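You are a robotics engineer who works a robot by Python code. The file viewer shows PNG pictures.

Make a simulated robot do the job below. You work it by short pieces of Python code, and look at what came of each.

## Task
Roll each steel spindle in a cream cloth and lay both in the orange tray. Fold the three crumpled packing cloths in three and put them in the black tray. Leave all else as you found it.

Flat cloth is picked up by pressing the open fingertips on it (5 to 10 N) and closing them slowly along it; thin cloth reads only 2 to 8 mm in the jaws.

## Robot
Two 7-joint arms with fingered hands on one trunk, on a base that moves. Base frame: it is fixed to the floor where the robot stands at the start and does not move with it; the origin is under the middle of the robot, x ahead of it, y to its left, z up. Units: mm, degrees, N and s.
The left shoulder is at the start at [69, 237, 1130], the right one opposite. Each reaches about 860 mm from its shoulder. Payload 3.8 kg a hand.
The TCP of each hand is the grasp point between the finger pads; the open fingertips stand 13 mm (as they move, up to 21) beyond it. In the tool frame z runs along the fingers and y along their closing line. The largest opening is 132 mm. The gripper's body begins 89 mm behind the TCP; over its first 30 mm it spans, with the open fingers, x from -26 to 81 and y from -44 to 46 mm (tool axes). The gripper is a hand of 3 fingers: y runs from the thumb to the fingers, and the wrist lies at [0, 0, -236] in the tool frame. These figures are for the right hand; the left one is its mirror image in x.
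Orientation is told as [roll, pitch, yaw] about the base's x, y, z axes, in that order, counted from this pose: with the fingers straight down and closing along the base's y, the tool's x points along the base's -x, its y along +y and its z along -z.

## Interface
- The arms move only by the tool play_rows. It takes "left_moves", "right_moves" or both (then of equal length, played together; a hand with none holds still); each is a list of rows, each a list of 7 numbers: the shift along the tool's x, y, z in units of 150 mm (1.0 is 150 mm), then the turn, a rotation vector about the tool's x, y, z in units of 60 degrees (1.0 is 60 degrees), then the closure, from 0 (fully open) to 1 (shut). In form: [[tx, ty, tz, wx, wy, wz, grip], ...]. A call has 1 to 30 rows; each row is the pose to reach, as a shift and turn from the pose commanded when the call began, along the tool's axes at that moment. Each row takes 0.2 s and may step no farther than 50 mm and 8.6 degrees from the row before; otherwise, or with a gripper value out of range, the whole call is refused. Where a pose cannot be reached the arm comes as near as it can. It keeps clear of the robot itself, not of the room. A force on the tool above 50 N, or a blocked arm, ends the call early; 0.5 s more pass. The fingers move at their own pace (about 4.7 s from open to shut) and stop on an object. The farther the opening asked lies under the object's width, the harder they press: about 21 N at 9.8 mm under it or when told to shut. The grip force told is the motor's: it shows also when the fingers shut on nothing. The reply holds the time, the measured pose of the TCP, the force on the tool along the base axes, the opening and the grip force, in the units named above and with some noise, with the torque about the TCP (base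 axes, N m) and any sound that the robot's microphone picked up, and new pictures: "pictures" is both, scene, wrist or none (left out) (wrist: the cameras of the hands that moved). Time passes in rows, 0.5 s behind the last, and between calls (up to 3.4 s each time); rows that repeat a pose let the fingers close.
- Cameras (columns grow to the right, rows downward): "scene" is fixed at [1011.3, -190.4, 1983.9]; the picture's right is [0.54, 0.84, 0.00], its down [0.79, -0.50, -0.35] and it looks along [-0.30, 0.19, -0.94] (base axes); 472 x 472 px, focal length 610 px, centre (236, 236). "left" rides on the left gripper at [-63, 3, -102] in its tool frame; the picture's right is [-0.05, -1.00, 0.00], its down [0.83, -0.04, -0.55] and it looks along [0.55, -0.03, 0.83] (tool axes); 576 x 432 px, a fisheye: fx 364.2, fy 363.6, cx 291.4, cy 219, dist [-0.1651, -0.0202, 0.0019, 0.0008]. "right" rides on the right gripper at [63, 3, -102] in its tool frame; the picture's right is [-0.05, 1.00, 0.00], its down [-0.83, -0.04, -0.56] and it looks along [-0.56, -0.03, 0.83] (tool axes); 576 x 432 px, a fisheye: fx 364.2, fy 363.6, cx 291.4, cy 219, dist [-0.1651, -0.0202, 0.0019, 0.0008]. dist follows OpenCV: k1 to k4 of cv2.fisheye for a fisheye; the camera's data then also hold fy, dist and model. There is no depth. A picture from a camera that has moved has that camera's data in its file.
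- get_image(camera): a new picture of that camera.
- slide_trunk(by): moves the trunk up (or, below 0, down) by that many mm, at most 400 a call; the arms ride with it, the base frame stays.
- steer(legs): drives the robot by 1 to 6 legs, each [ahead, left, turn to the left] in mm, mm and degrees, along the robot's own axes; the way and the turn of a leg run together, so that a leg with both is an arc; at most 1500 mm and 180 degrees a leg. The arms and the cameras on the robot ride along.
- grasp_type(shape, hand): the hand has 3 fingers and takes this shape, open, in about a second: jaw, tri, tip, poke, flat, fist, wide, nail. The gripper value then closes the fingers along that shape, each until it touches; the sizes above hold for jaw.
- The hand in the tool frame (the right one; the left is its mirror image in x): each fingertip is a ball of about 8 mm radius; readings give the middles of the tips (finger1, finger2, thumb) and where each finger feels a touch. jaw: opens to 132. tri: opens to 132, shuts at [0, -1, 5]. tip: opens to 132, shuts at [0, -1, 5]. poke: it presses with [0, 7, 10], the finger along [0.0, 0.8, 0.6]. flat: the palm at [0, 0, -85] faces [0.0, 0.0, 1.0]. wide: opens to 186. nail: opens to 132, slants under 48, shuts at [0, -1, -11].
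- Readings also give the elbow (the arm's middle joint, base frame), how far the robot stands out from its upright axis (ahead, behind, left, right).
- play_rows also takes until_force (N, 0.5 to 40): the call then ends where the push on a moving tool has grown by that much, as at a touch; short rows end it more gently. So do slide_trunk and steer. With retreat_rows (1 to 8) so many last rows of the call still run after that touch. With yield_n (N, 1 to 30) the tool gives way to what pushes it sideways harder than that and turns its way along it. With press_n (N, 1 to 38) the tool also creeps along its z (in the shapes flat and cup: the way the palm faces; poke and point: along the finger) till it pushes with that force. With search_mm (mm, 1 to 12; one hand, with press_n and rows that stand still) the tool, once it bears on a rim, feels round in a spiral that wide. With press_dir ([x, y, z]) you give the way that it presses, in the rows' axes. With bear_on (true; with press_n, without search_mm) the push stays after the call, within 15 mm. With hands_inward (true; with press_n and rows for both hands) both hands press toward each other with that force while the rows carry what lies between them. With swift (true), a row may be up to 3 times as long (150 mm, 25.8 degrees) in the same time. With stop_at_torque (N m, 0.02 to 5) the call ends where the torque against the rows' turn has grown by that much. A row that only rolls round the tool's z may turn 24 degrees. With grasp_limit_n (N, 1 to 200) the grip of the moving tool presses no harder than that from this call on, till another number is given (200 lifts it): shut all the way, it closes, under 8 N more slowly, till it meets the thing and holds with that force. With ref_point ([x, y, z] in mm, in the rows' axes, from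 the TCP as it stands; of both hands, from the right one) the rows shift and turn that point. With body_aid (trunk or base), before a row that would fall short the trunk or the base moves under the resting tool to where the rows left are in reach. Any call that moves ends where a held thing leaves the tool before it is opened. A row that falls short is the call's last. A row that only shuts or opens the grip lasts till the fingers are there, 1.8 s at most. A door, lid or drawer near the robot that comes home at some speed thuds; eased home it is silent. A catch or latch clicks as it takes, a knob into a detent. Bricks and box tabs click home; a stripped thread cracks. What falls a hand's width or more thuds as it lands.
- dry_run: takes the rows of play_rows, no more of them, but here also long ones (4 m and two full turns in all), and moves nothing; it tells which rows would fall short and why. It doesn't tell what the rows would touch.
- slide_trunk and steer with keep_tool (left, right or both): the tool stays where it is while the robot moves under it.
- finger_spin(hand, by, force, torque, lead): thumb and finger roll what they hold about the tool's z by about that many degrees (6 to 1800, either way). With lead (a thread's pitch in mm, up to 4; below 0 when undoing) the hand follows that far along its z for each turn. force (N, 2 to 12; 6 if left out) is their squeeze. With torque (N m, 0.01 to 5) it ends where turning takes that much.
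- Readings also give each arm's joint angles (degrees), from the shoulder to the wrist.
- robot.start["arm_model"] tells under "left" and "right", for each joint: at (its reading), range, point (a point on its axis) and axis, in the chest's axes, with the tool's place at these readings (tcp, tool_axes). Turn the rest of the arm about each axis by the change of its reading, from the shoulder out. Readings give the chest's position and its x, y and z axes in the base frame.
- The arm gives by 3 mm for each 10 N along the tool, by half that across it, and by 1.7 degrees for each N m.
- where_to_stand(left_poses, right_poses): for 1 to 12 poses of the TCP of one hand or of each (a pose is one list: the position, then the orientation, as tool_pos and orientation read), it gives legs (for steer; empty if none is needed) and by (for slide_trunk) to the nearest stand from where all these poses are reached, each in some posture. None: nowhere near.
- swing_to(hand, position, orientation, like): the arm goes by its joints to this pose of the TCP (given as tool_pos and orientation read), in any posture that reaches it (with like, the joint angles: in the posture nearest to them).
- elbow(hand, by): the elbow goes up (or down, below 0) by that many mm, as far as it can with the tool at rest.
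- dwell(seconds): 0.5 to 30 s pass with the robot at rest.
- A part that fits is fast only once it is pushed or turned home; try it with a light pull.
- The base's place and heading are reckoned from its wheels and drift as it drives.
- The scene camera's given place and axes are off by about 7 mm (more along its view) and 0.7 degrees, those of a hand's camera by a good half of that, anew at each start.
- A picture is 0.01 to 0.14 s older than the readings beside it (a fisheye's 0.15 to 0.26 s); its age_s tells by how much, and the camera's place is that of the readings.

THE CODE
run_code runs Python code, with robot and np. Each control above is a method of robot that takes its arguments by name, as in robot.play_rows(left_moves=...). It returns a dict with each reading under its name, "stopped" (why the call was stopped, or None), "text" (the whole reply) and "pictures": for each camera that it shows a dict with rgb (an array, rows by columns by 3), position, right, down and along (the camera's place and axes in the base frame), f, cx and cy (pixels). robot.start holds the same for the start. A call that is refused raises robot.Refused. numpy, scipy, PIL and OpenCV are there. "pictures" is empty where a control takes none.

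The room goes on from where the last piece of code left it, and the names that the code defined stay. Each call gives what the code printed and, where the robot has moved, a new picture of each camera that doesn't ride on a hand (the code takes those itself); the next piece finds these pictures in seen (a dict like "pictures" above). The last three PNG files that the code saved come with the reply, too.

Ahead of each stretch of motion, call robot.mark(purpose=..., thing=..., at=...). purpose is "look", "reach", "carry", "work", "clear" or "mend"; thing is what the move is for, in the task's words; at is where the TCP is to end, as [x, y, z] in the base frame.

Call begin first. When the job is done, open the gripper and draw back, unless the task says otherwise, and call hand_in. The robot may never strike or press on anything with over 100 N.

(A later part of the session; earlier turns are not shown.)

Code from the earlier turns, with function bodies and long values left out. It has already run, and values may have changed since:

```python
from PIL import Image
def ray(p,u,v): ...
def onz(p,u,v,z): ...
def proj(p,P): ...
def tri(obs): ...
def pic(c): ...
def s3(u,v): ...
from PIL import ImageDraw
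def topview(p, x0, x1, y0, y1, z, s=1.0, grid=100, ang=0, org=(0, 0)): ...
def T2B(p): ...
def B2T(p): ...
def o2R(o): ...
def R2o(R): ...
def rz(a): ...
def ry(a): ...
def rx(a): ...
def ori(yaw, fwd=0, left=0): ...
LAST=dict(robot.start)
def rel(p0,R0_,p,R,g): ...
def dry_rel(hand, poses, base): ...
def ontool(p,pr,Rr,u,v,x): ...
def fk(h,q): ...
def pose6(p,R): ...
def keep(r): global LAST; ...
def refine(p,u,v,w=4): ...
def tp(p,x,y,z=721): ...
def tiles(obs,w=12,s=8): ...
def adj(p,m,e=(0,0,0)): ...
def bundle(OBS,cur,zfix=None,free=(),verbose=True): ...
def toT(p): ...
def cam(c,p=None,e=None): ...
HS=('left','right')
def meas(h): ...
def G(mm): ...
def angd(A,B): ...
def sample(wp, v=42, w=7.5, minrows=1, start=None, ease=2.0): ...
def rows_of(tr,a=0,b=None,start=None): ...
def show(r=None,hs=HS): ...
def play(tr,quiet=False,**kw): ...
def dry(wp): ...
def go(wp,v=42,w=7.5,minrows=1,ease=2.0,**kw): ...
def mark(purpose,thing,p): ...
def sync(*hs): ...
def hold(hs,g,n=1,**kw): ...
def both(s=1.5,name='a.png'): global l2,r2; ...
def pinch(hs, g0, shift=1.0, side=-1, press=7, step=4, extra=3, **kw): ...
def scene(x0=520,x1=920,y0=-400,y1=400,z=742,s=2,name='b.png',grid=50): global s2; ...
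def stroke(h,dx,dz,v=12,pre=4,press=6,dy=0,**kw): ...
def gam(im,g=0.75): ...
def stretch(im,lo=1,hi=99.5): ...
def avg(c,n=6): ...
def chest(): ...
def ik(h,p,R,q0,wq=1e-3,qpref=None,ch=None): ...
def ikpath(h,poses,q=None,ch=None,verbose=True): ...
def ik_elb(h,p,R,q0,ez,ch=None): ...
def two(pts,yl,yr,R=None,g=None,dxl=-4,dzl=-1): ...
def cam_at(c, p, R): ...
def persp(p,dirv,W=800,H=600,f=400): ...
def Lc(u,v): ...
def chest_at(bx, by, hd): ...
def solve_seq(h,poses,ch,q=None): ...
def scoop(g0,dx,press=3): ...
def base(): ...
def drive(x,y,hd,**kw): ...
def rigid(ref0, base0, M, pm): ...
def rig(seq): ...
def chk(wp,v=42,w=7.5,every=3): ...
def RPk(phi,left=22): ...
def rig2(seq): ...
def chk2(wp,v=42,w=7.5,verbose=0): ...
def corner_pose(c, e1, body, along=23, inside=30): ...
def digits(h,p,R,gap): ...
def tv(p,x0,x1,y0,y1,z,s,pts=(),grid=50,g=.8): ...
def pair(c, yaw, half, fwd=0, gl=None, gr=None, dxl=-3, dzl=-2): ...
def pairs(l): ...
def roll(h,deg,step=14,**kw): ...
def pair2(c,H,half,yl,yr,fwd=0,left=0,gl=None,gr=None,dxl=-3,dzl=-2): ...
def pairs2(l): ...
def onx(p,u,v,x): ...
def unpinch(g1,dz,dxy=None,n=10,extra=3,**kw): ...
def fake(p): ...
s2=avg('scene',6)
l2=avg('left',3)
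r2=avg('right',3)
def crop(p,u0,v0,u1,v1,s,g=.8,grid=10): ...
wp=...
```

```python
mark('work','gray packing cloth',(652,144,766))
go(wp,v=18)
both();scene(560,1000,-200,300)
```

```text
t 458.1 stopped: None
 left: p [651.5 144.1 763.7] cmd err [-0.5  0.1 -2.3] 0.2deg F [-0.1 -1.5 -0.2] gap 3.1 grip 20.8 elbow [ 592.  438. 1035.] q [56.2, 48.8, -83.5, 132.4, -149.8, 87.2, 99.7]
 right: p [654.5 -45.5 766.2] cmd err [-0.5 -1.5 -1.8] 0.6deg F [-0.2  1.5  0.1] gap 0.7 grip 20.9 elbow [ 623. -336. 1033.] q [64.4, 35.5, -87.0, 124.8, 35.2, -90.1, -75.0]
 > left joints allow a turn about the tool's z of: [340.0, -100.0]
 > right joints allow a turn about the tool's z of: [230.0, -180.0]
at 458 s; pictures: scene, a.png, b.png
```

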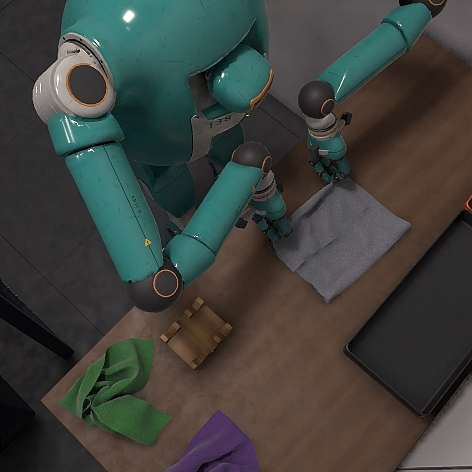

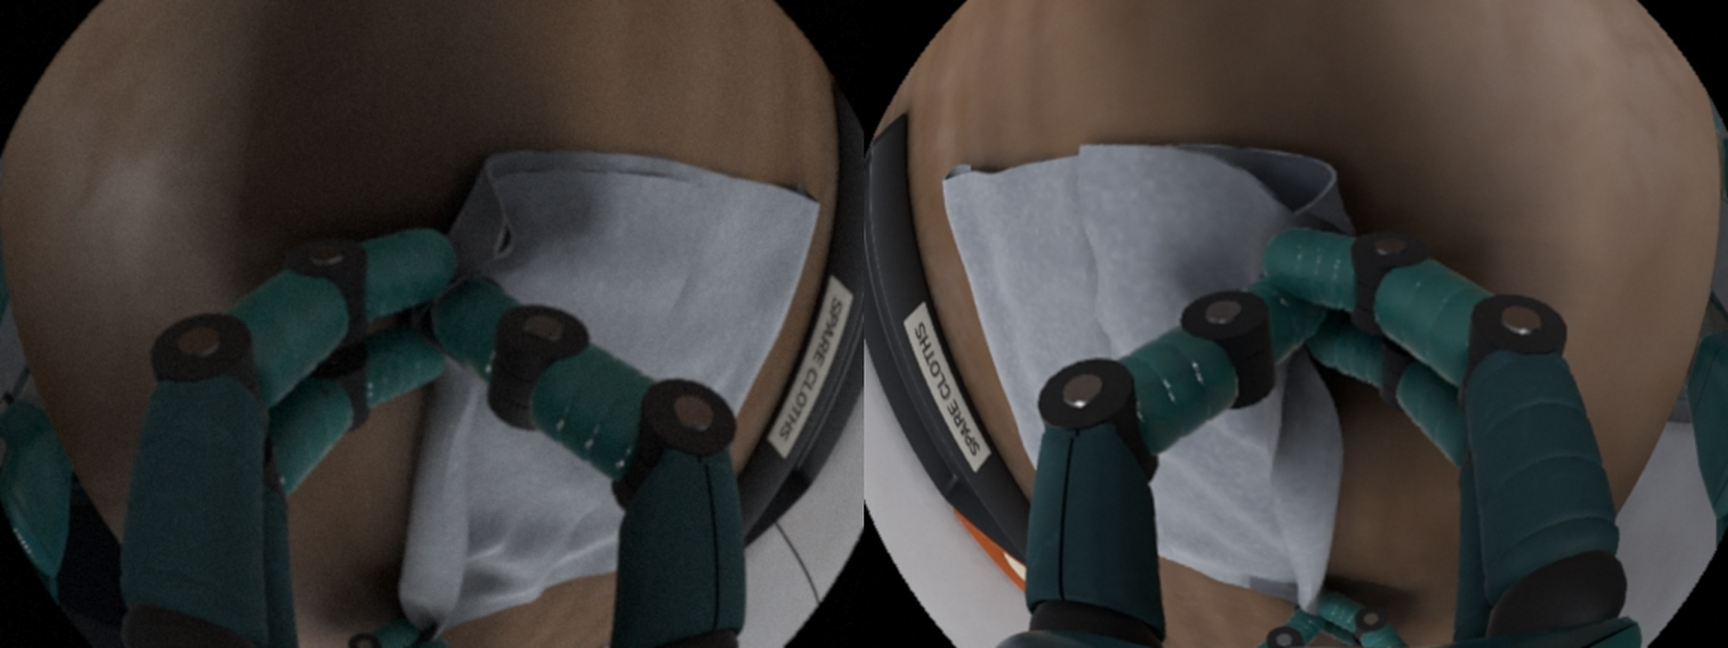

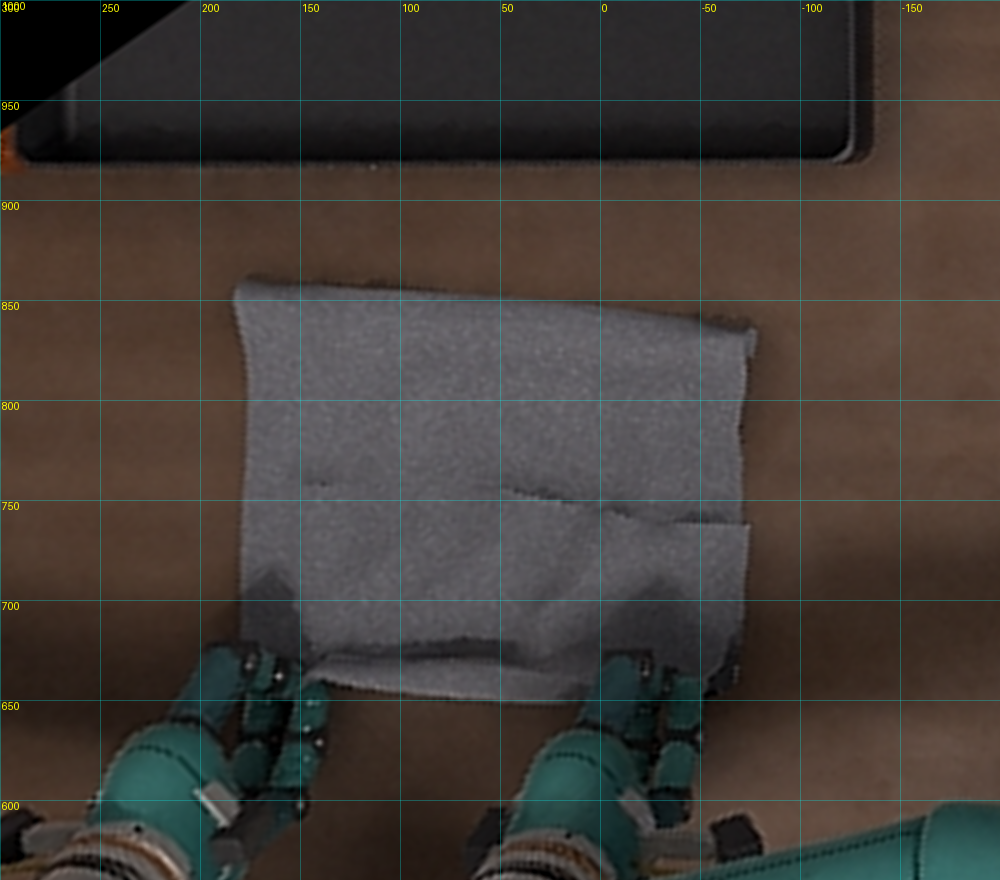

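```python
s2=avg('scene',8);l2=avg('left',4);r2=avg('right',4)
Image.fromarray(np.hstack([crop(l2,300,80,560,240,4,grid=20)[:640],crop(r2,40,80,330,240,3,grid=20).repeat(1,0)[:480].tolist() and np.pad(crop(r2,40,80,330,240,3,grid=20),((0,160),(0,0),(0,0)))])).save('a.png')
gam(topview(s2,620,900,-110,220,745,s=4,grid=50),.7).save('b.png')
Image.fromarray(np.hstack([crop(l2,480,90,560,170,10,grid=10),crop(r2,40,90,120,170,10,grid=10)])).save('c.png')
```

```text
at 458 s; pictures: a.png, b.png, c.png
```

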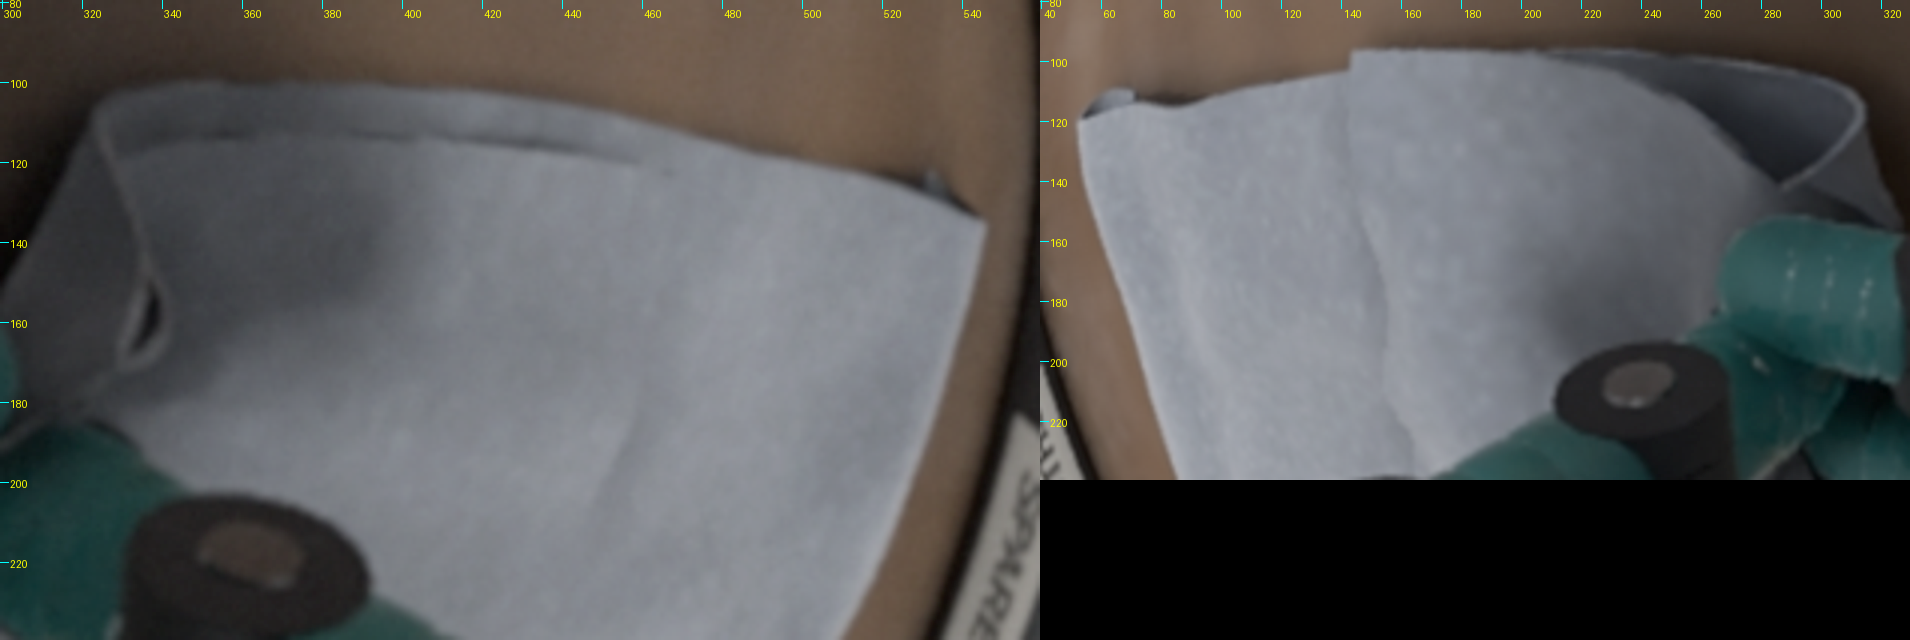

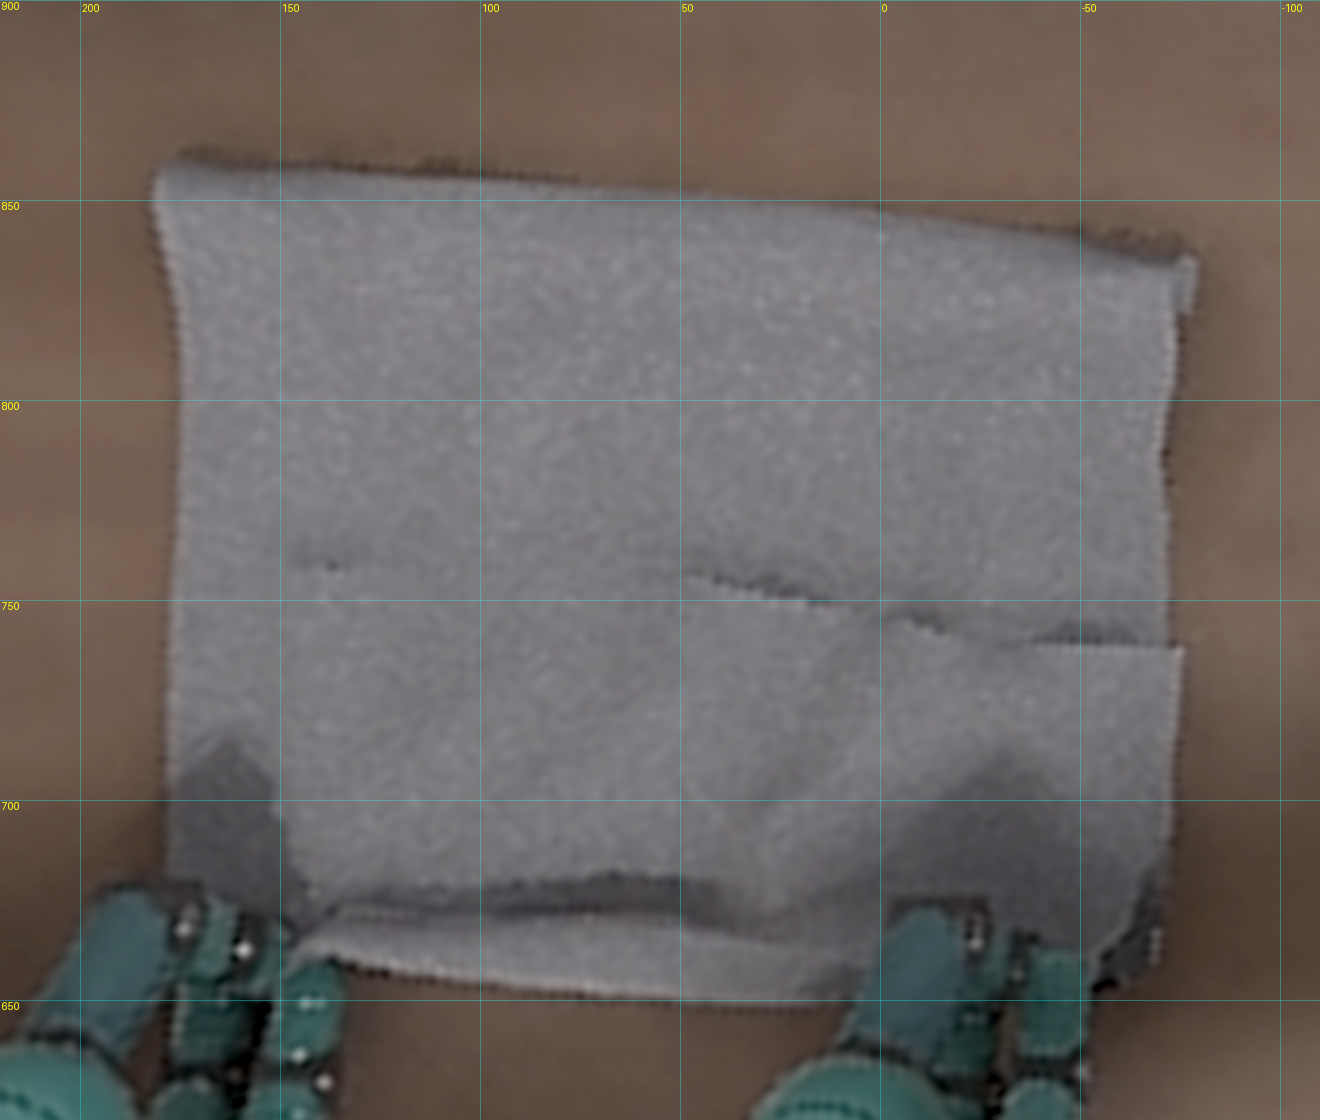

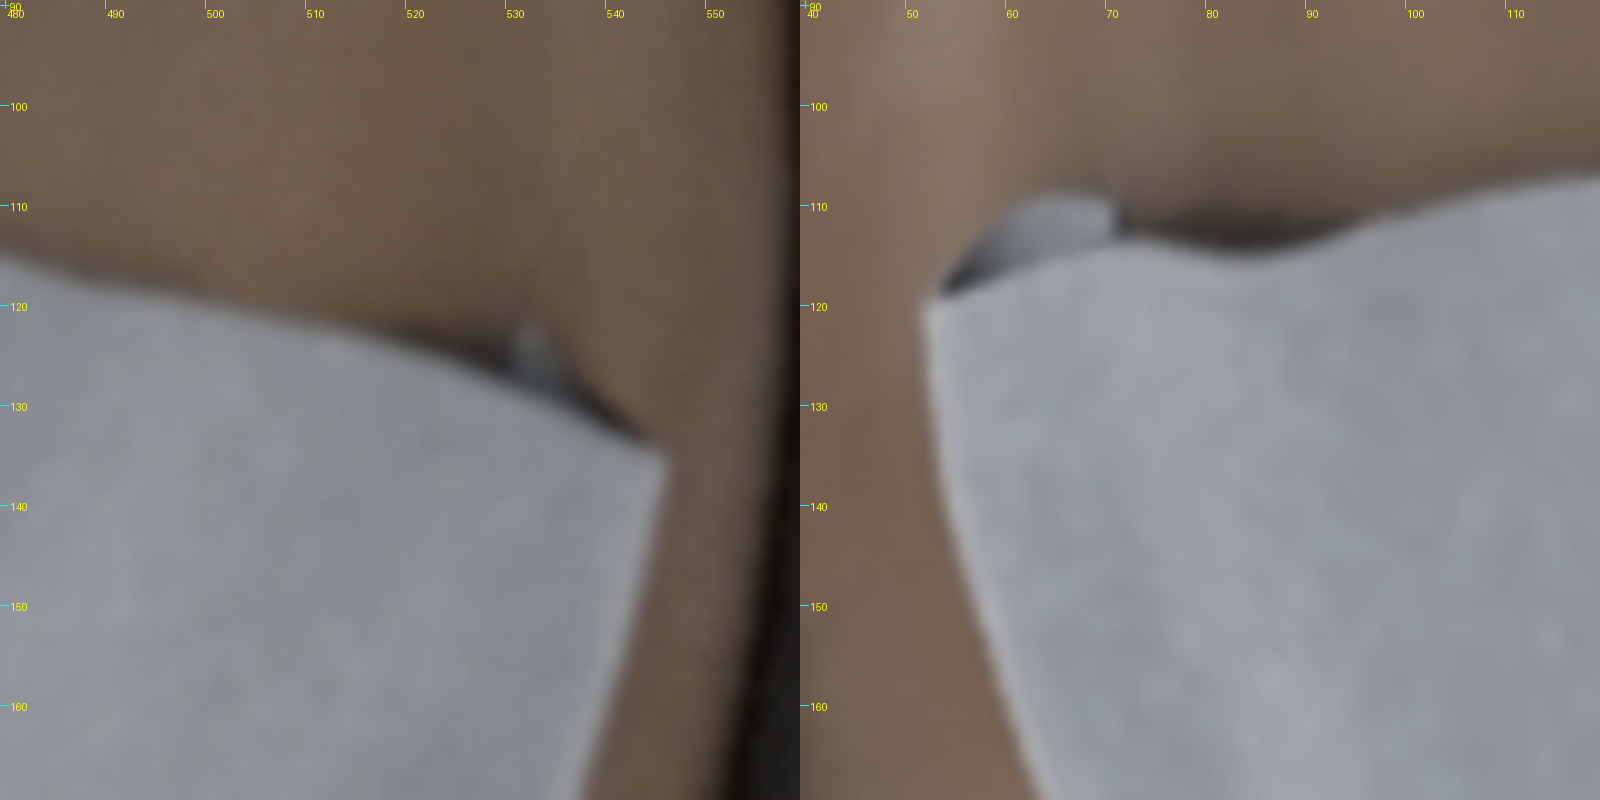

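```python
g=G(20)
wp1=pairs2([((646,50,764),90,94,90,90,16,0,g,g)])
wp2=pairs2([((635,50,762),90,94,90,90,10,0,g,g),((608,50,762),90,94,90,90,6,0,g,g),((612,50,795),90,94,90,90,4,0,G(45),G(45)),((680,50,815),90,94,90,90,0,0,G(45),G(45)),((742,50,812),90,94,90,90,0,0,G(45),G(45))])
o=chk2({h:wp1[h]+wp2[h] for h in HS},v=10)
dry({h:wp1[h]+wp2[h] for h in HS})
```

```text
left 23 rows; maxerr 0.0 at 1 margins [102.  72.  64.  10.  17.  27.  73.] elbow min [ 592.  420. 1037.] max [ 632.  442. 1090.] q end [  68.   49.  -71.  108. -109.   83.   74.]
right 23 rows; maxerr 0.0 at 1 margins [97. 59. 61. 17. 93. 25. 69.] elbow min [ 620. -342. 1030.] max [ 650. -326. 1083.] q end [  73.   36.  -73.  101.   71.  -85. -103.]
DRY: ['every row is in reach']
at 458 s; pictures: scene
```

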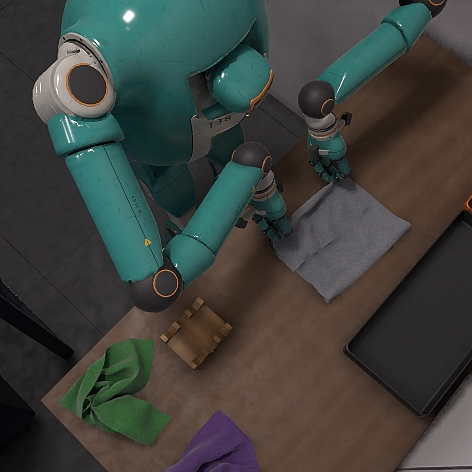

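```python
mark('work','gray packing cloth',(606,144,760))
tr=sample(wp1,v=10,minrows=5)
st={h:list(tr[h][-1]) for h in HS}
tr2=sample({h:wp2[h][:3] for h in HS},v=[7,7,15],start=st)
play({h:tr[h]+tr2[h] for h in HS})
both();scene(560,900,-120,240,s=3)
```

```text
t 461.3 stopped: None
 left: p [608.7 144.7 791. ] cmd err [-0.3  0.7 -2. ] 0.4deg F [-0.1 -0.3 -0.2] gap 43.8 grip 0.0 elbow [ 601.  443. 1058.] q [59.4, 50.9, -77.5, 134.3, -126.5, 87.3, 96.3]
 right: p [611.5 -46.3 793.2] cmd err [-0.5 -2.3 -1.8] 0.6deg F [-0.1  0.1  0. ] gap 44.4 grip 0.0 elbow [ 629. -341. 1049.] q [66.2, 37.1, -80.2, 126.4, 56.4, -90.3, -78.3]
 > left joints allow a turn about the tool's z of: [330.0, -100.0]
 > right joints allow a turn about the tool's z of: [270.0, -180.0]
at 461 s; pictures: scene, a.png, b.png
```

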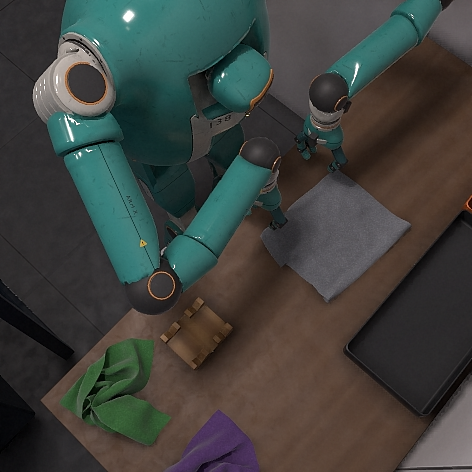

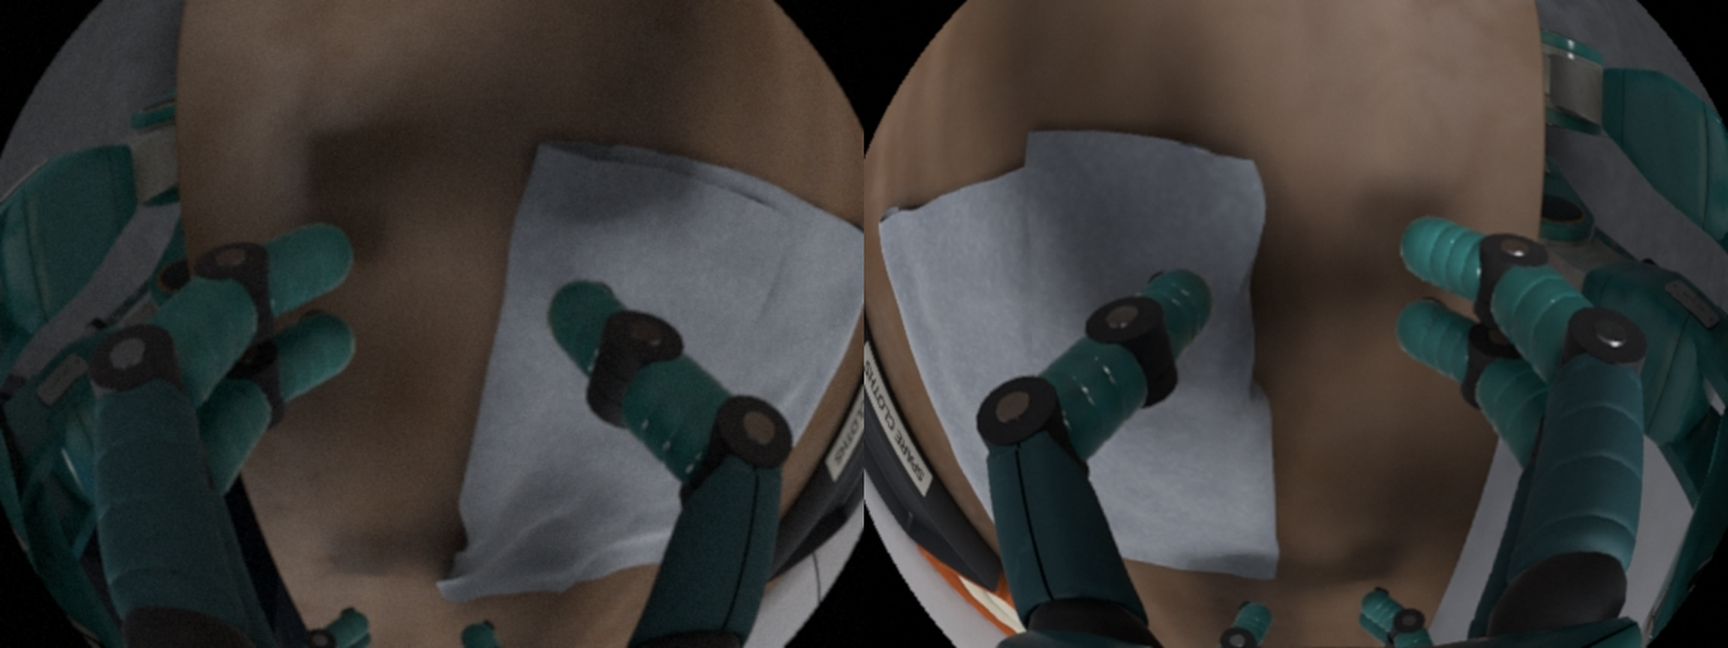

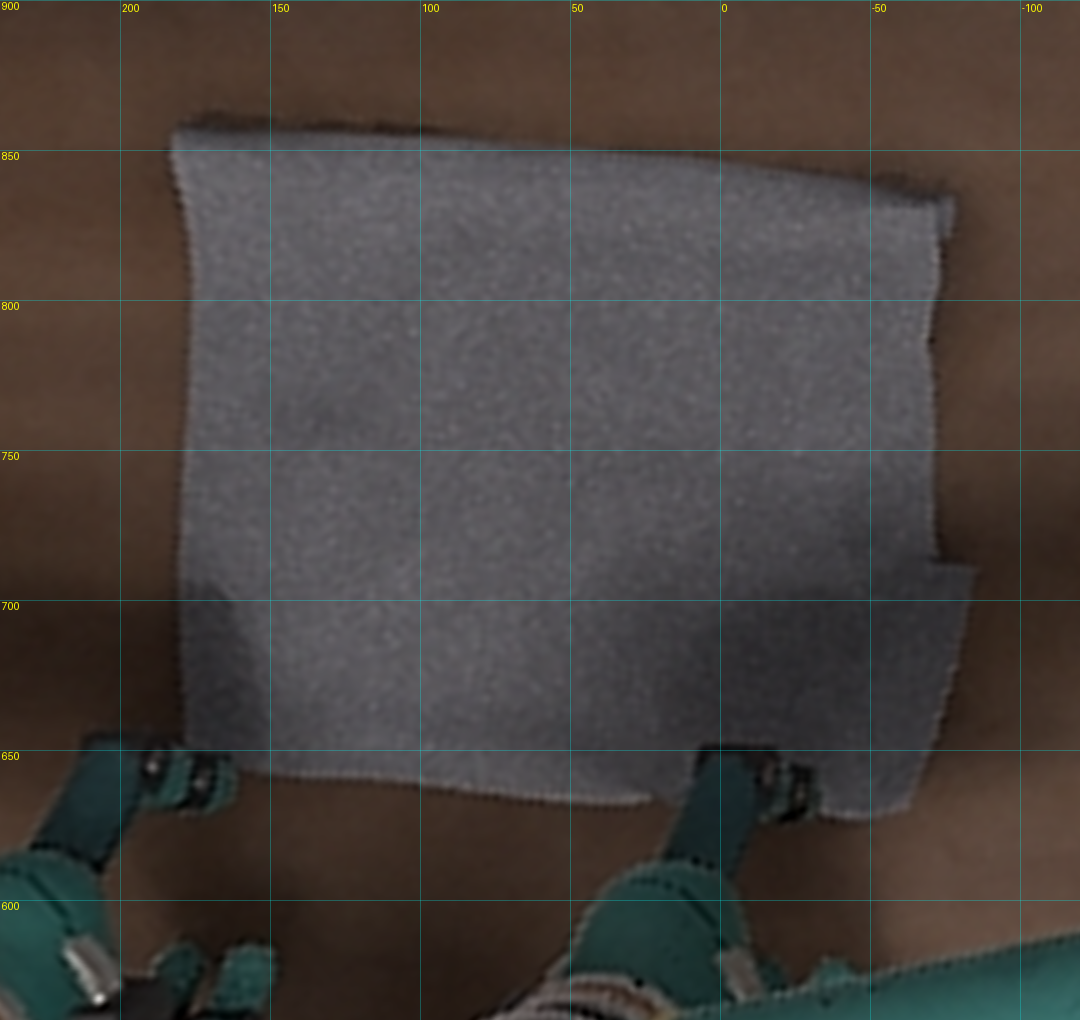

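```python
l2=avg('left',4);r2=avg('right',4)
a=tv(l2,600,900,-110,220,745,2.5);b=tv(r2,600,900,-110,220,745,2.5)
Image.fromarray(np.hstack([np.array(a),np.array(b)])).save('c.png')
mark('reach','gray packing cloth',(735,144,810))
go(pairs2([((660,50,810),90,94,90,90,0,0,G(45),G(45)),((728,50,810),90,94,90,90,0,0,G(45),G(45))]),v=36)
l2=avg('left',4);r2=avg('right',4)
a=tv(l2,600,900,-110,220,745,2.5);b=tv(r2,600,900,-110,220,745,2.5)
Image.fromarray(np.hstack([np.array(a),np.array(b)])).save('b.png');both()
```

```text
t 462.7 stopped: None
 left: p [725.6 144.3 805.3] cmd err [ 0.6  0.3 -2.7] 0.5deg F [-0.3 -0.3  0.2] gap 43.8 grip 0.0 elbow [ 630.  424. 1089.] q [67.7, 49.4, -71.9, 111.0, -109.8, 82.7, 75.8]
 right: p [728.6 -46.  807.7] cmd err [ 0.6 -2.  -2.3] 0.6deg F [-0.3  0.1  0.4] gap 44.4 grip 0.1 elbow [ 649. -329. 1081.] q [72.7, 37.1, -73.7, 103.4, 70.3, -85.3, -100.1]
 > left joints allow a turn about the tool's z of: [250.0, -110.0]
 > right joints allow a turn about the tool's z of: [290.0, -70.0]
at 463 s; pictures: scene, c.png, b.png, a.png
```

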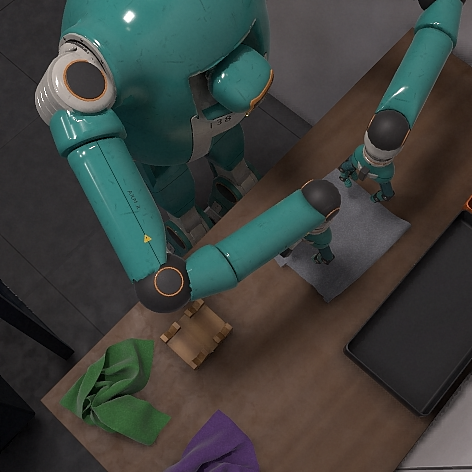

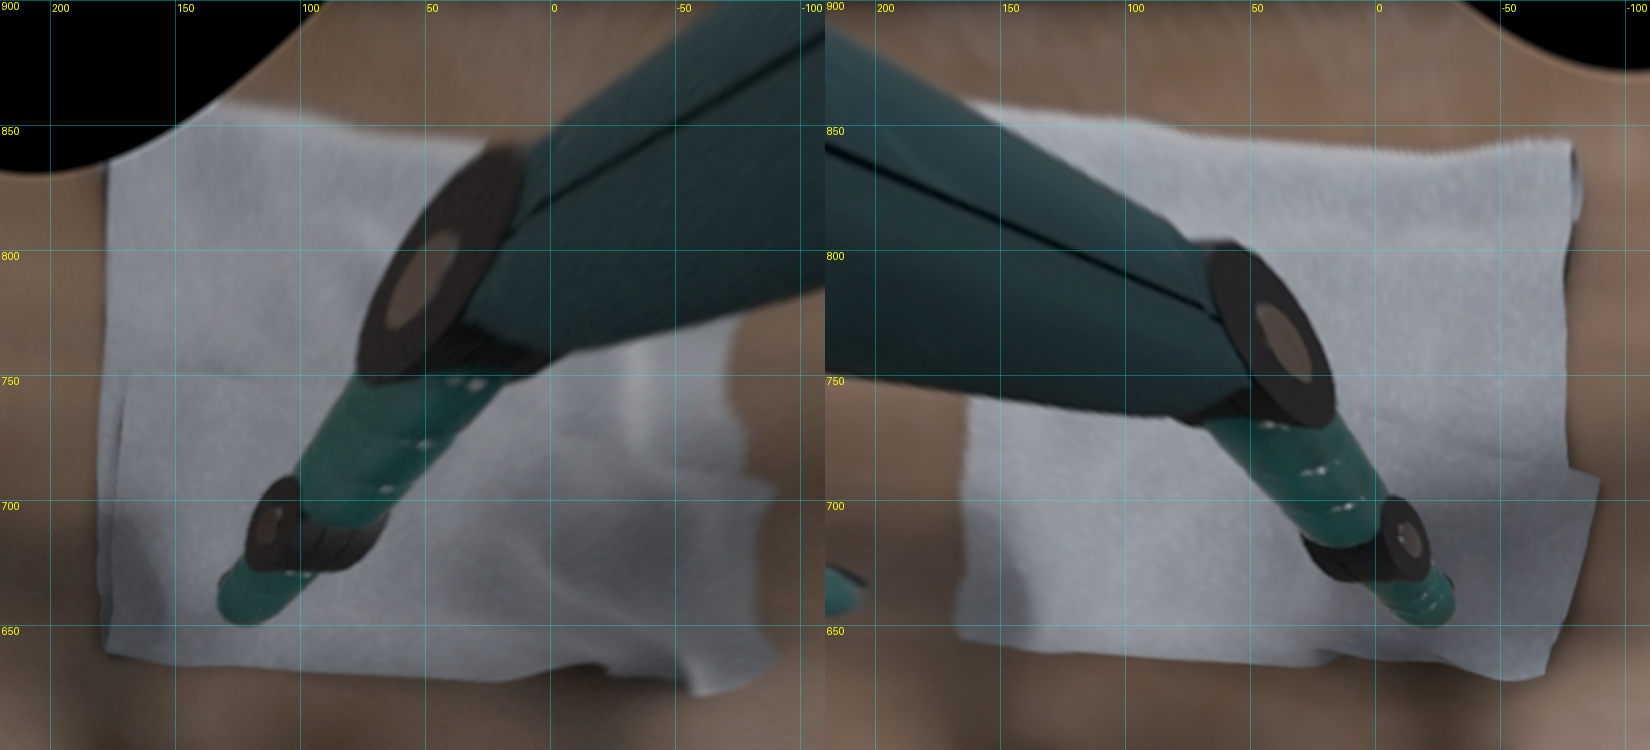

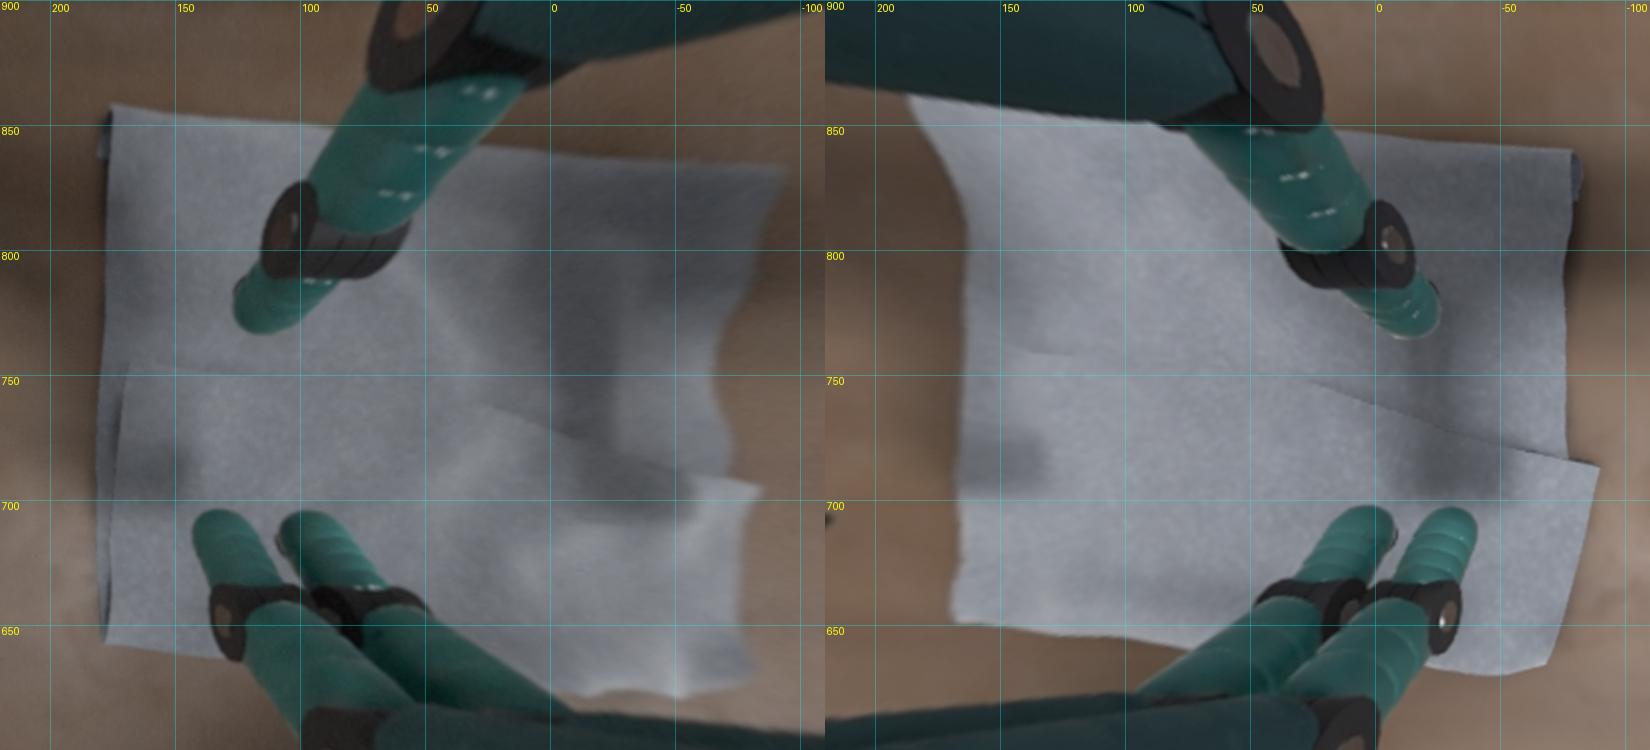

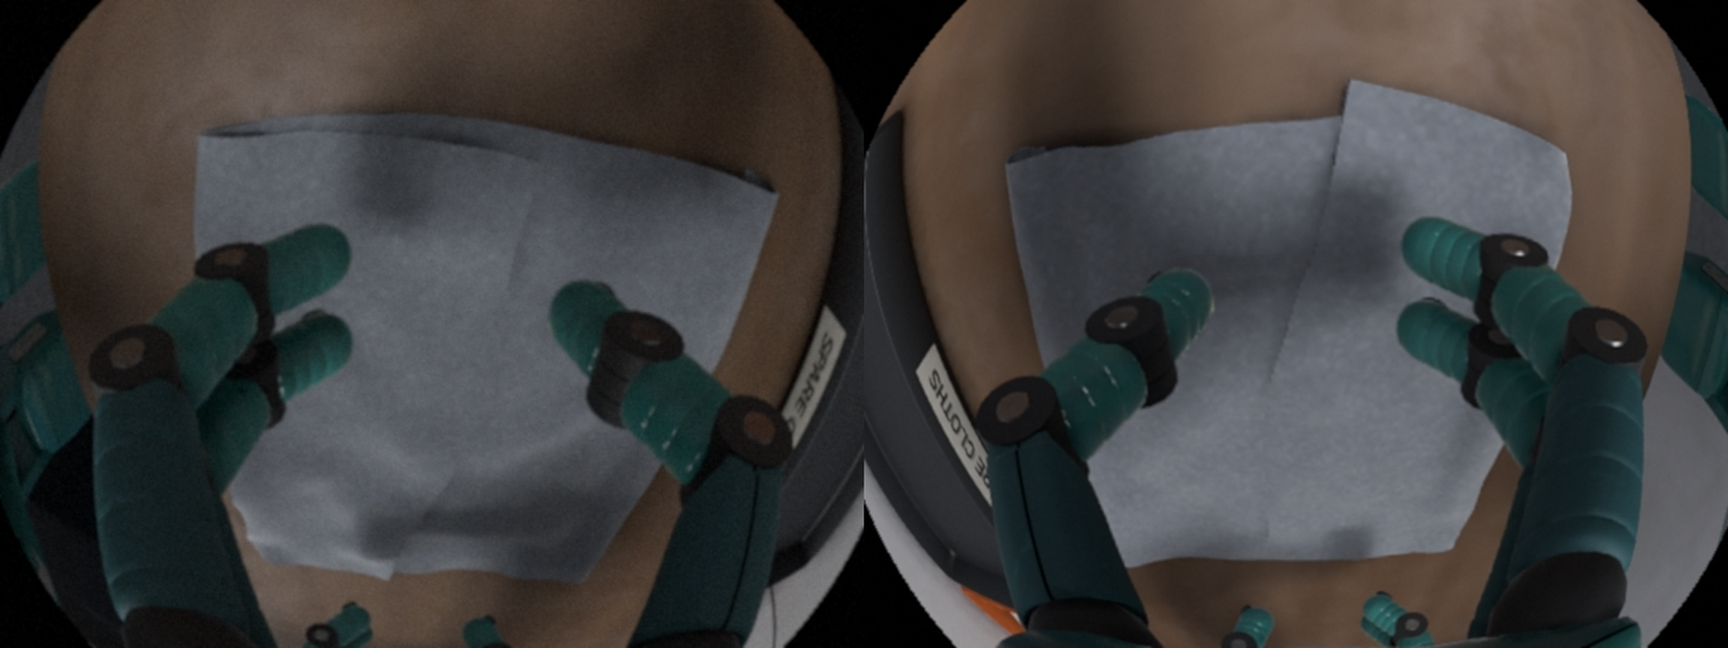

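```python
mark('reach','gray packing cloth',(746,143,755))
go({'left':[((744,143,785),ori(87),G(52)),((746,143,755),ori(87),G(52))],'right':[((735,-37,788),ori(87),G(52)),((736,-36,759),ori(87),G(52))]},v=18)
hold(HS,G(52),3,press_n=7)
pinch(HS,52,shift={'left':1.0,'right':0.65},side=1)
both();scene(560,900,-120,240,s=3)
```

```text
t 464.1 stopped: None
 left: p [746.2 143.5 753.5] cmd err [ 0.2  0.5 -1.5] 0.4deg F [-0.2 -0.1  5.1] gap 51.4 grip 0.0 elbow [ 630.  408. 1064.] q [65.1, 45.0, -74.5, 101.0, -113.1, 77.8, 67.9]
 right: p [735.5 -38.6 756.3] cmd err [-0.5 -2.6 -2.7] 0.6deg F [0.2 0.5 1.1] gap 51.1 grip 0.1 elbow [ 643. -314. 1054.] q [69.3, 32.9, -76.4, 95.8, 66.0, -81.0, -100.1]
 > left joints allow a turn about the tool's z of: [240.0, -140.0]
 > right joints allow a turn about the tool's z of: [310.0, -70.0]
t 465.2 stopped: None
 left: p [746.1 143.4 753. ] cmd err [ 0.1  0.4 -2. ] 0.6deg F [0.2 1.1 8.3] gap 51.4 grip 0.1 elbow [ 630.  408. 1064.] q [65.1, 44.9, -74.5, 100.6, -112.8, 77.9, 67.6]
 right: p [735.4 -38.7 755.6] cmd err [-0.6 -2.7 -3.4] 0.6deg F [ 0.3 -0.9  7.8] gap 51.4 grip 0.1 elbow [ 643. -313. 1053.] q [69.2, 32.8, -76.3, 95.5, 66.2, -80.9, -100.4]
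 > left joints allow a turn about the tool's z of: [240.0, -140.0]
 > right joints allow a turn about the tool's z of: [310.0, -70.0]
t 469.1 stopped: None
 left: p [721.5 143.4 751.6] cmd err [ 1.3 -1.4 -1.4] 0.7deg F [ 2.  -1.4  6.6] gap 11.5 grip 20.5 elbow [ 622.  418. 1060.] q [63.4, 46.5, -75.0, 106.5, -115.5, 78.1, 71.8]
 right: p [719.4 -36.9 753.4] cmd err [ 0.9  0.8 -2.2] 0.3deg F [1.7 0.1 6.7] gap 8.0 grip 20.8 elbow [ 640. -317. 1049.] q [68.3, 33.2, -77.0, 99.0, 64.5, -81.3, -97.3]
 > left joints allow a turn about the tool's z of: [250.0, -130.0]
 > right joints allow a turn about the tool's z of: [310.0, -80.0]
at 469 s; pictures: scene, a.png, b.png
```

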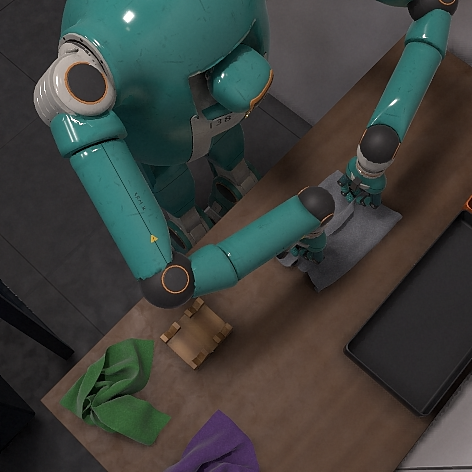

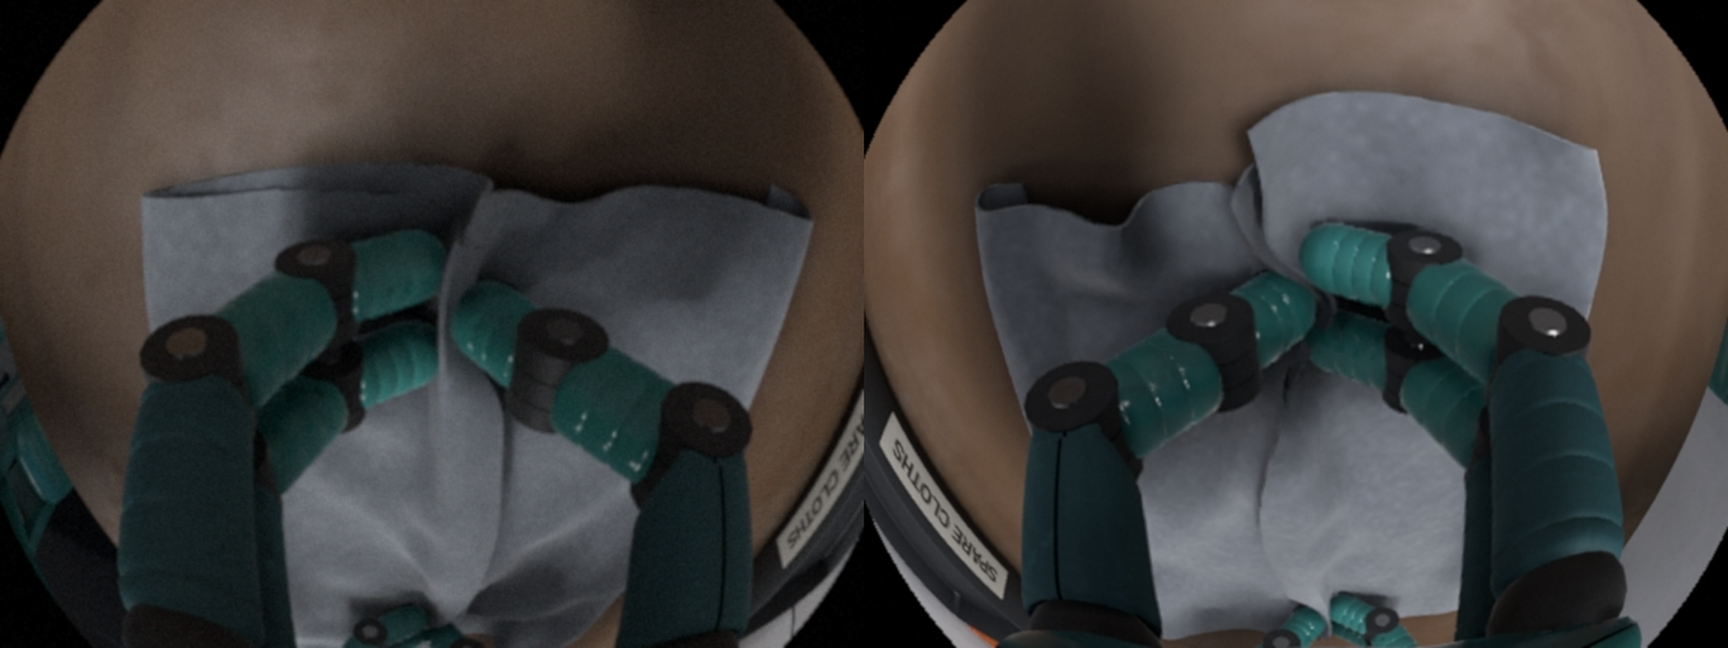

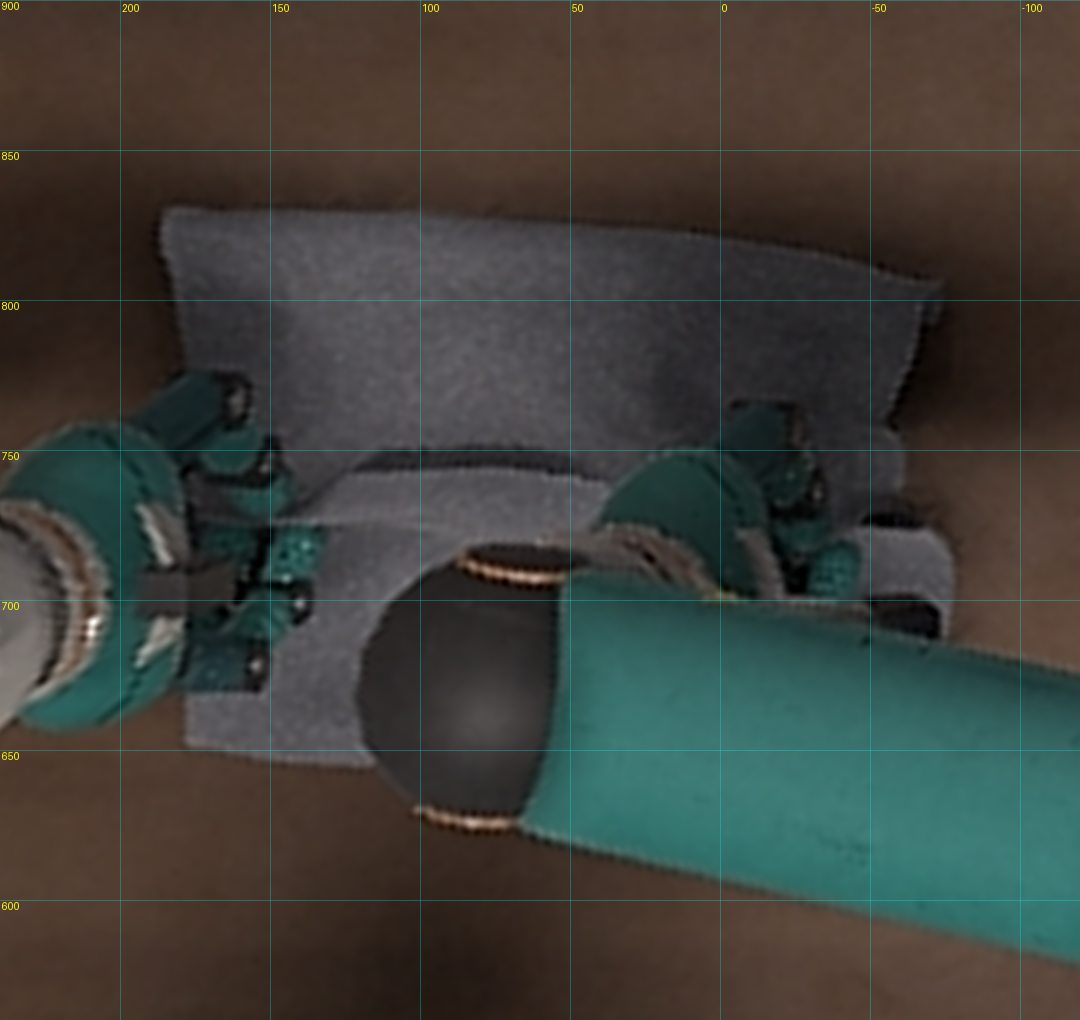

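```python
l3=avg('left',4);r3=avg('right',4)
a=tv(l3,600,900,-110,220,745,2.5);b=tv(r3,600,900,-110,220,745,2.5)
Image.fromarray(np.hstack([np.array(a),np.array(b)])).save('b.png')
Image.fromarray(np.hstack([crop(l3,220,100,400,330,4,grid=20),crop(r3,200,50,380,280,4,grid=20)])).save('a.png')
for nm,p,uv,z in [('L near fold',l3,(96,129),747),('L hem fold',l3,(541,148),752),('L hem tip',l3,(514,124),742),('R near fold',r3,(489,101),748),('R hem fold',r3,(75,137),752),('R hem tip',r3,(105,123),743)]:
    print(nm,onz(p,*uv,z).round(0))
print(LAST['left_fingertips'],LAST['right_fingertips'])
```

```text
L near fold [650. 179. 747.]
L hem fold [823. 178. 752.]
L hem tip [810. 183. 742.]
R near fold [644. -71. 748.]
R hem fold [800. -76. 752.]
R hem tip [789. -76. 743.]
[[-11.3, 8.6, 3.4], [11.4, 8.0, 3.5], [-0.2, -8.0, 1.1]] [[12.2, 7.4, 2.9], [-12.3, 7.9, 3.7], [0.5, -5.4, 1.2]]
at 469 s; pictures: b.png, a.png
```

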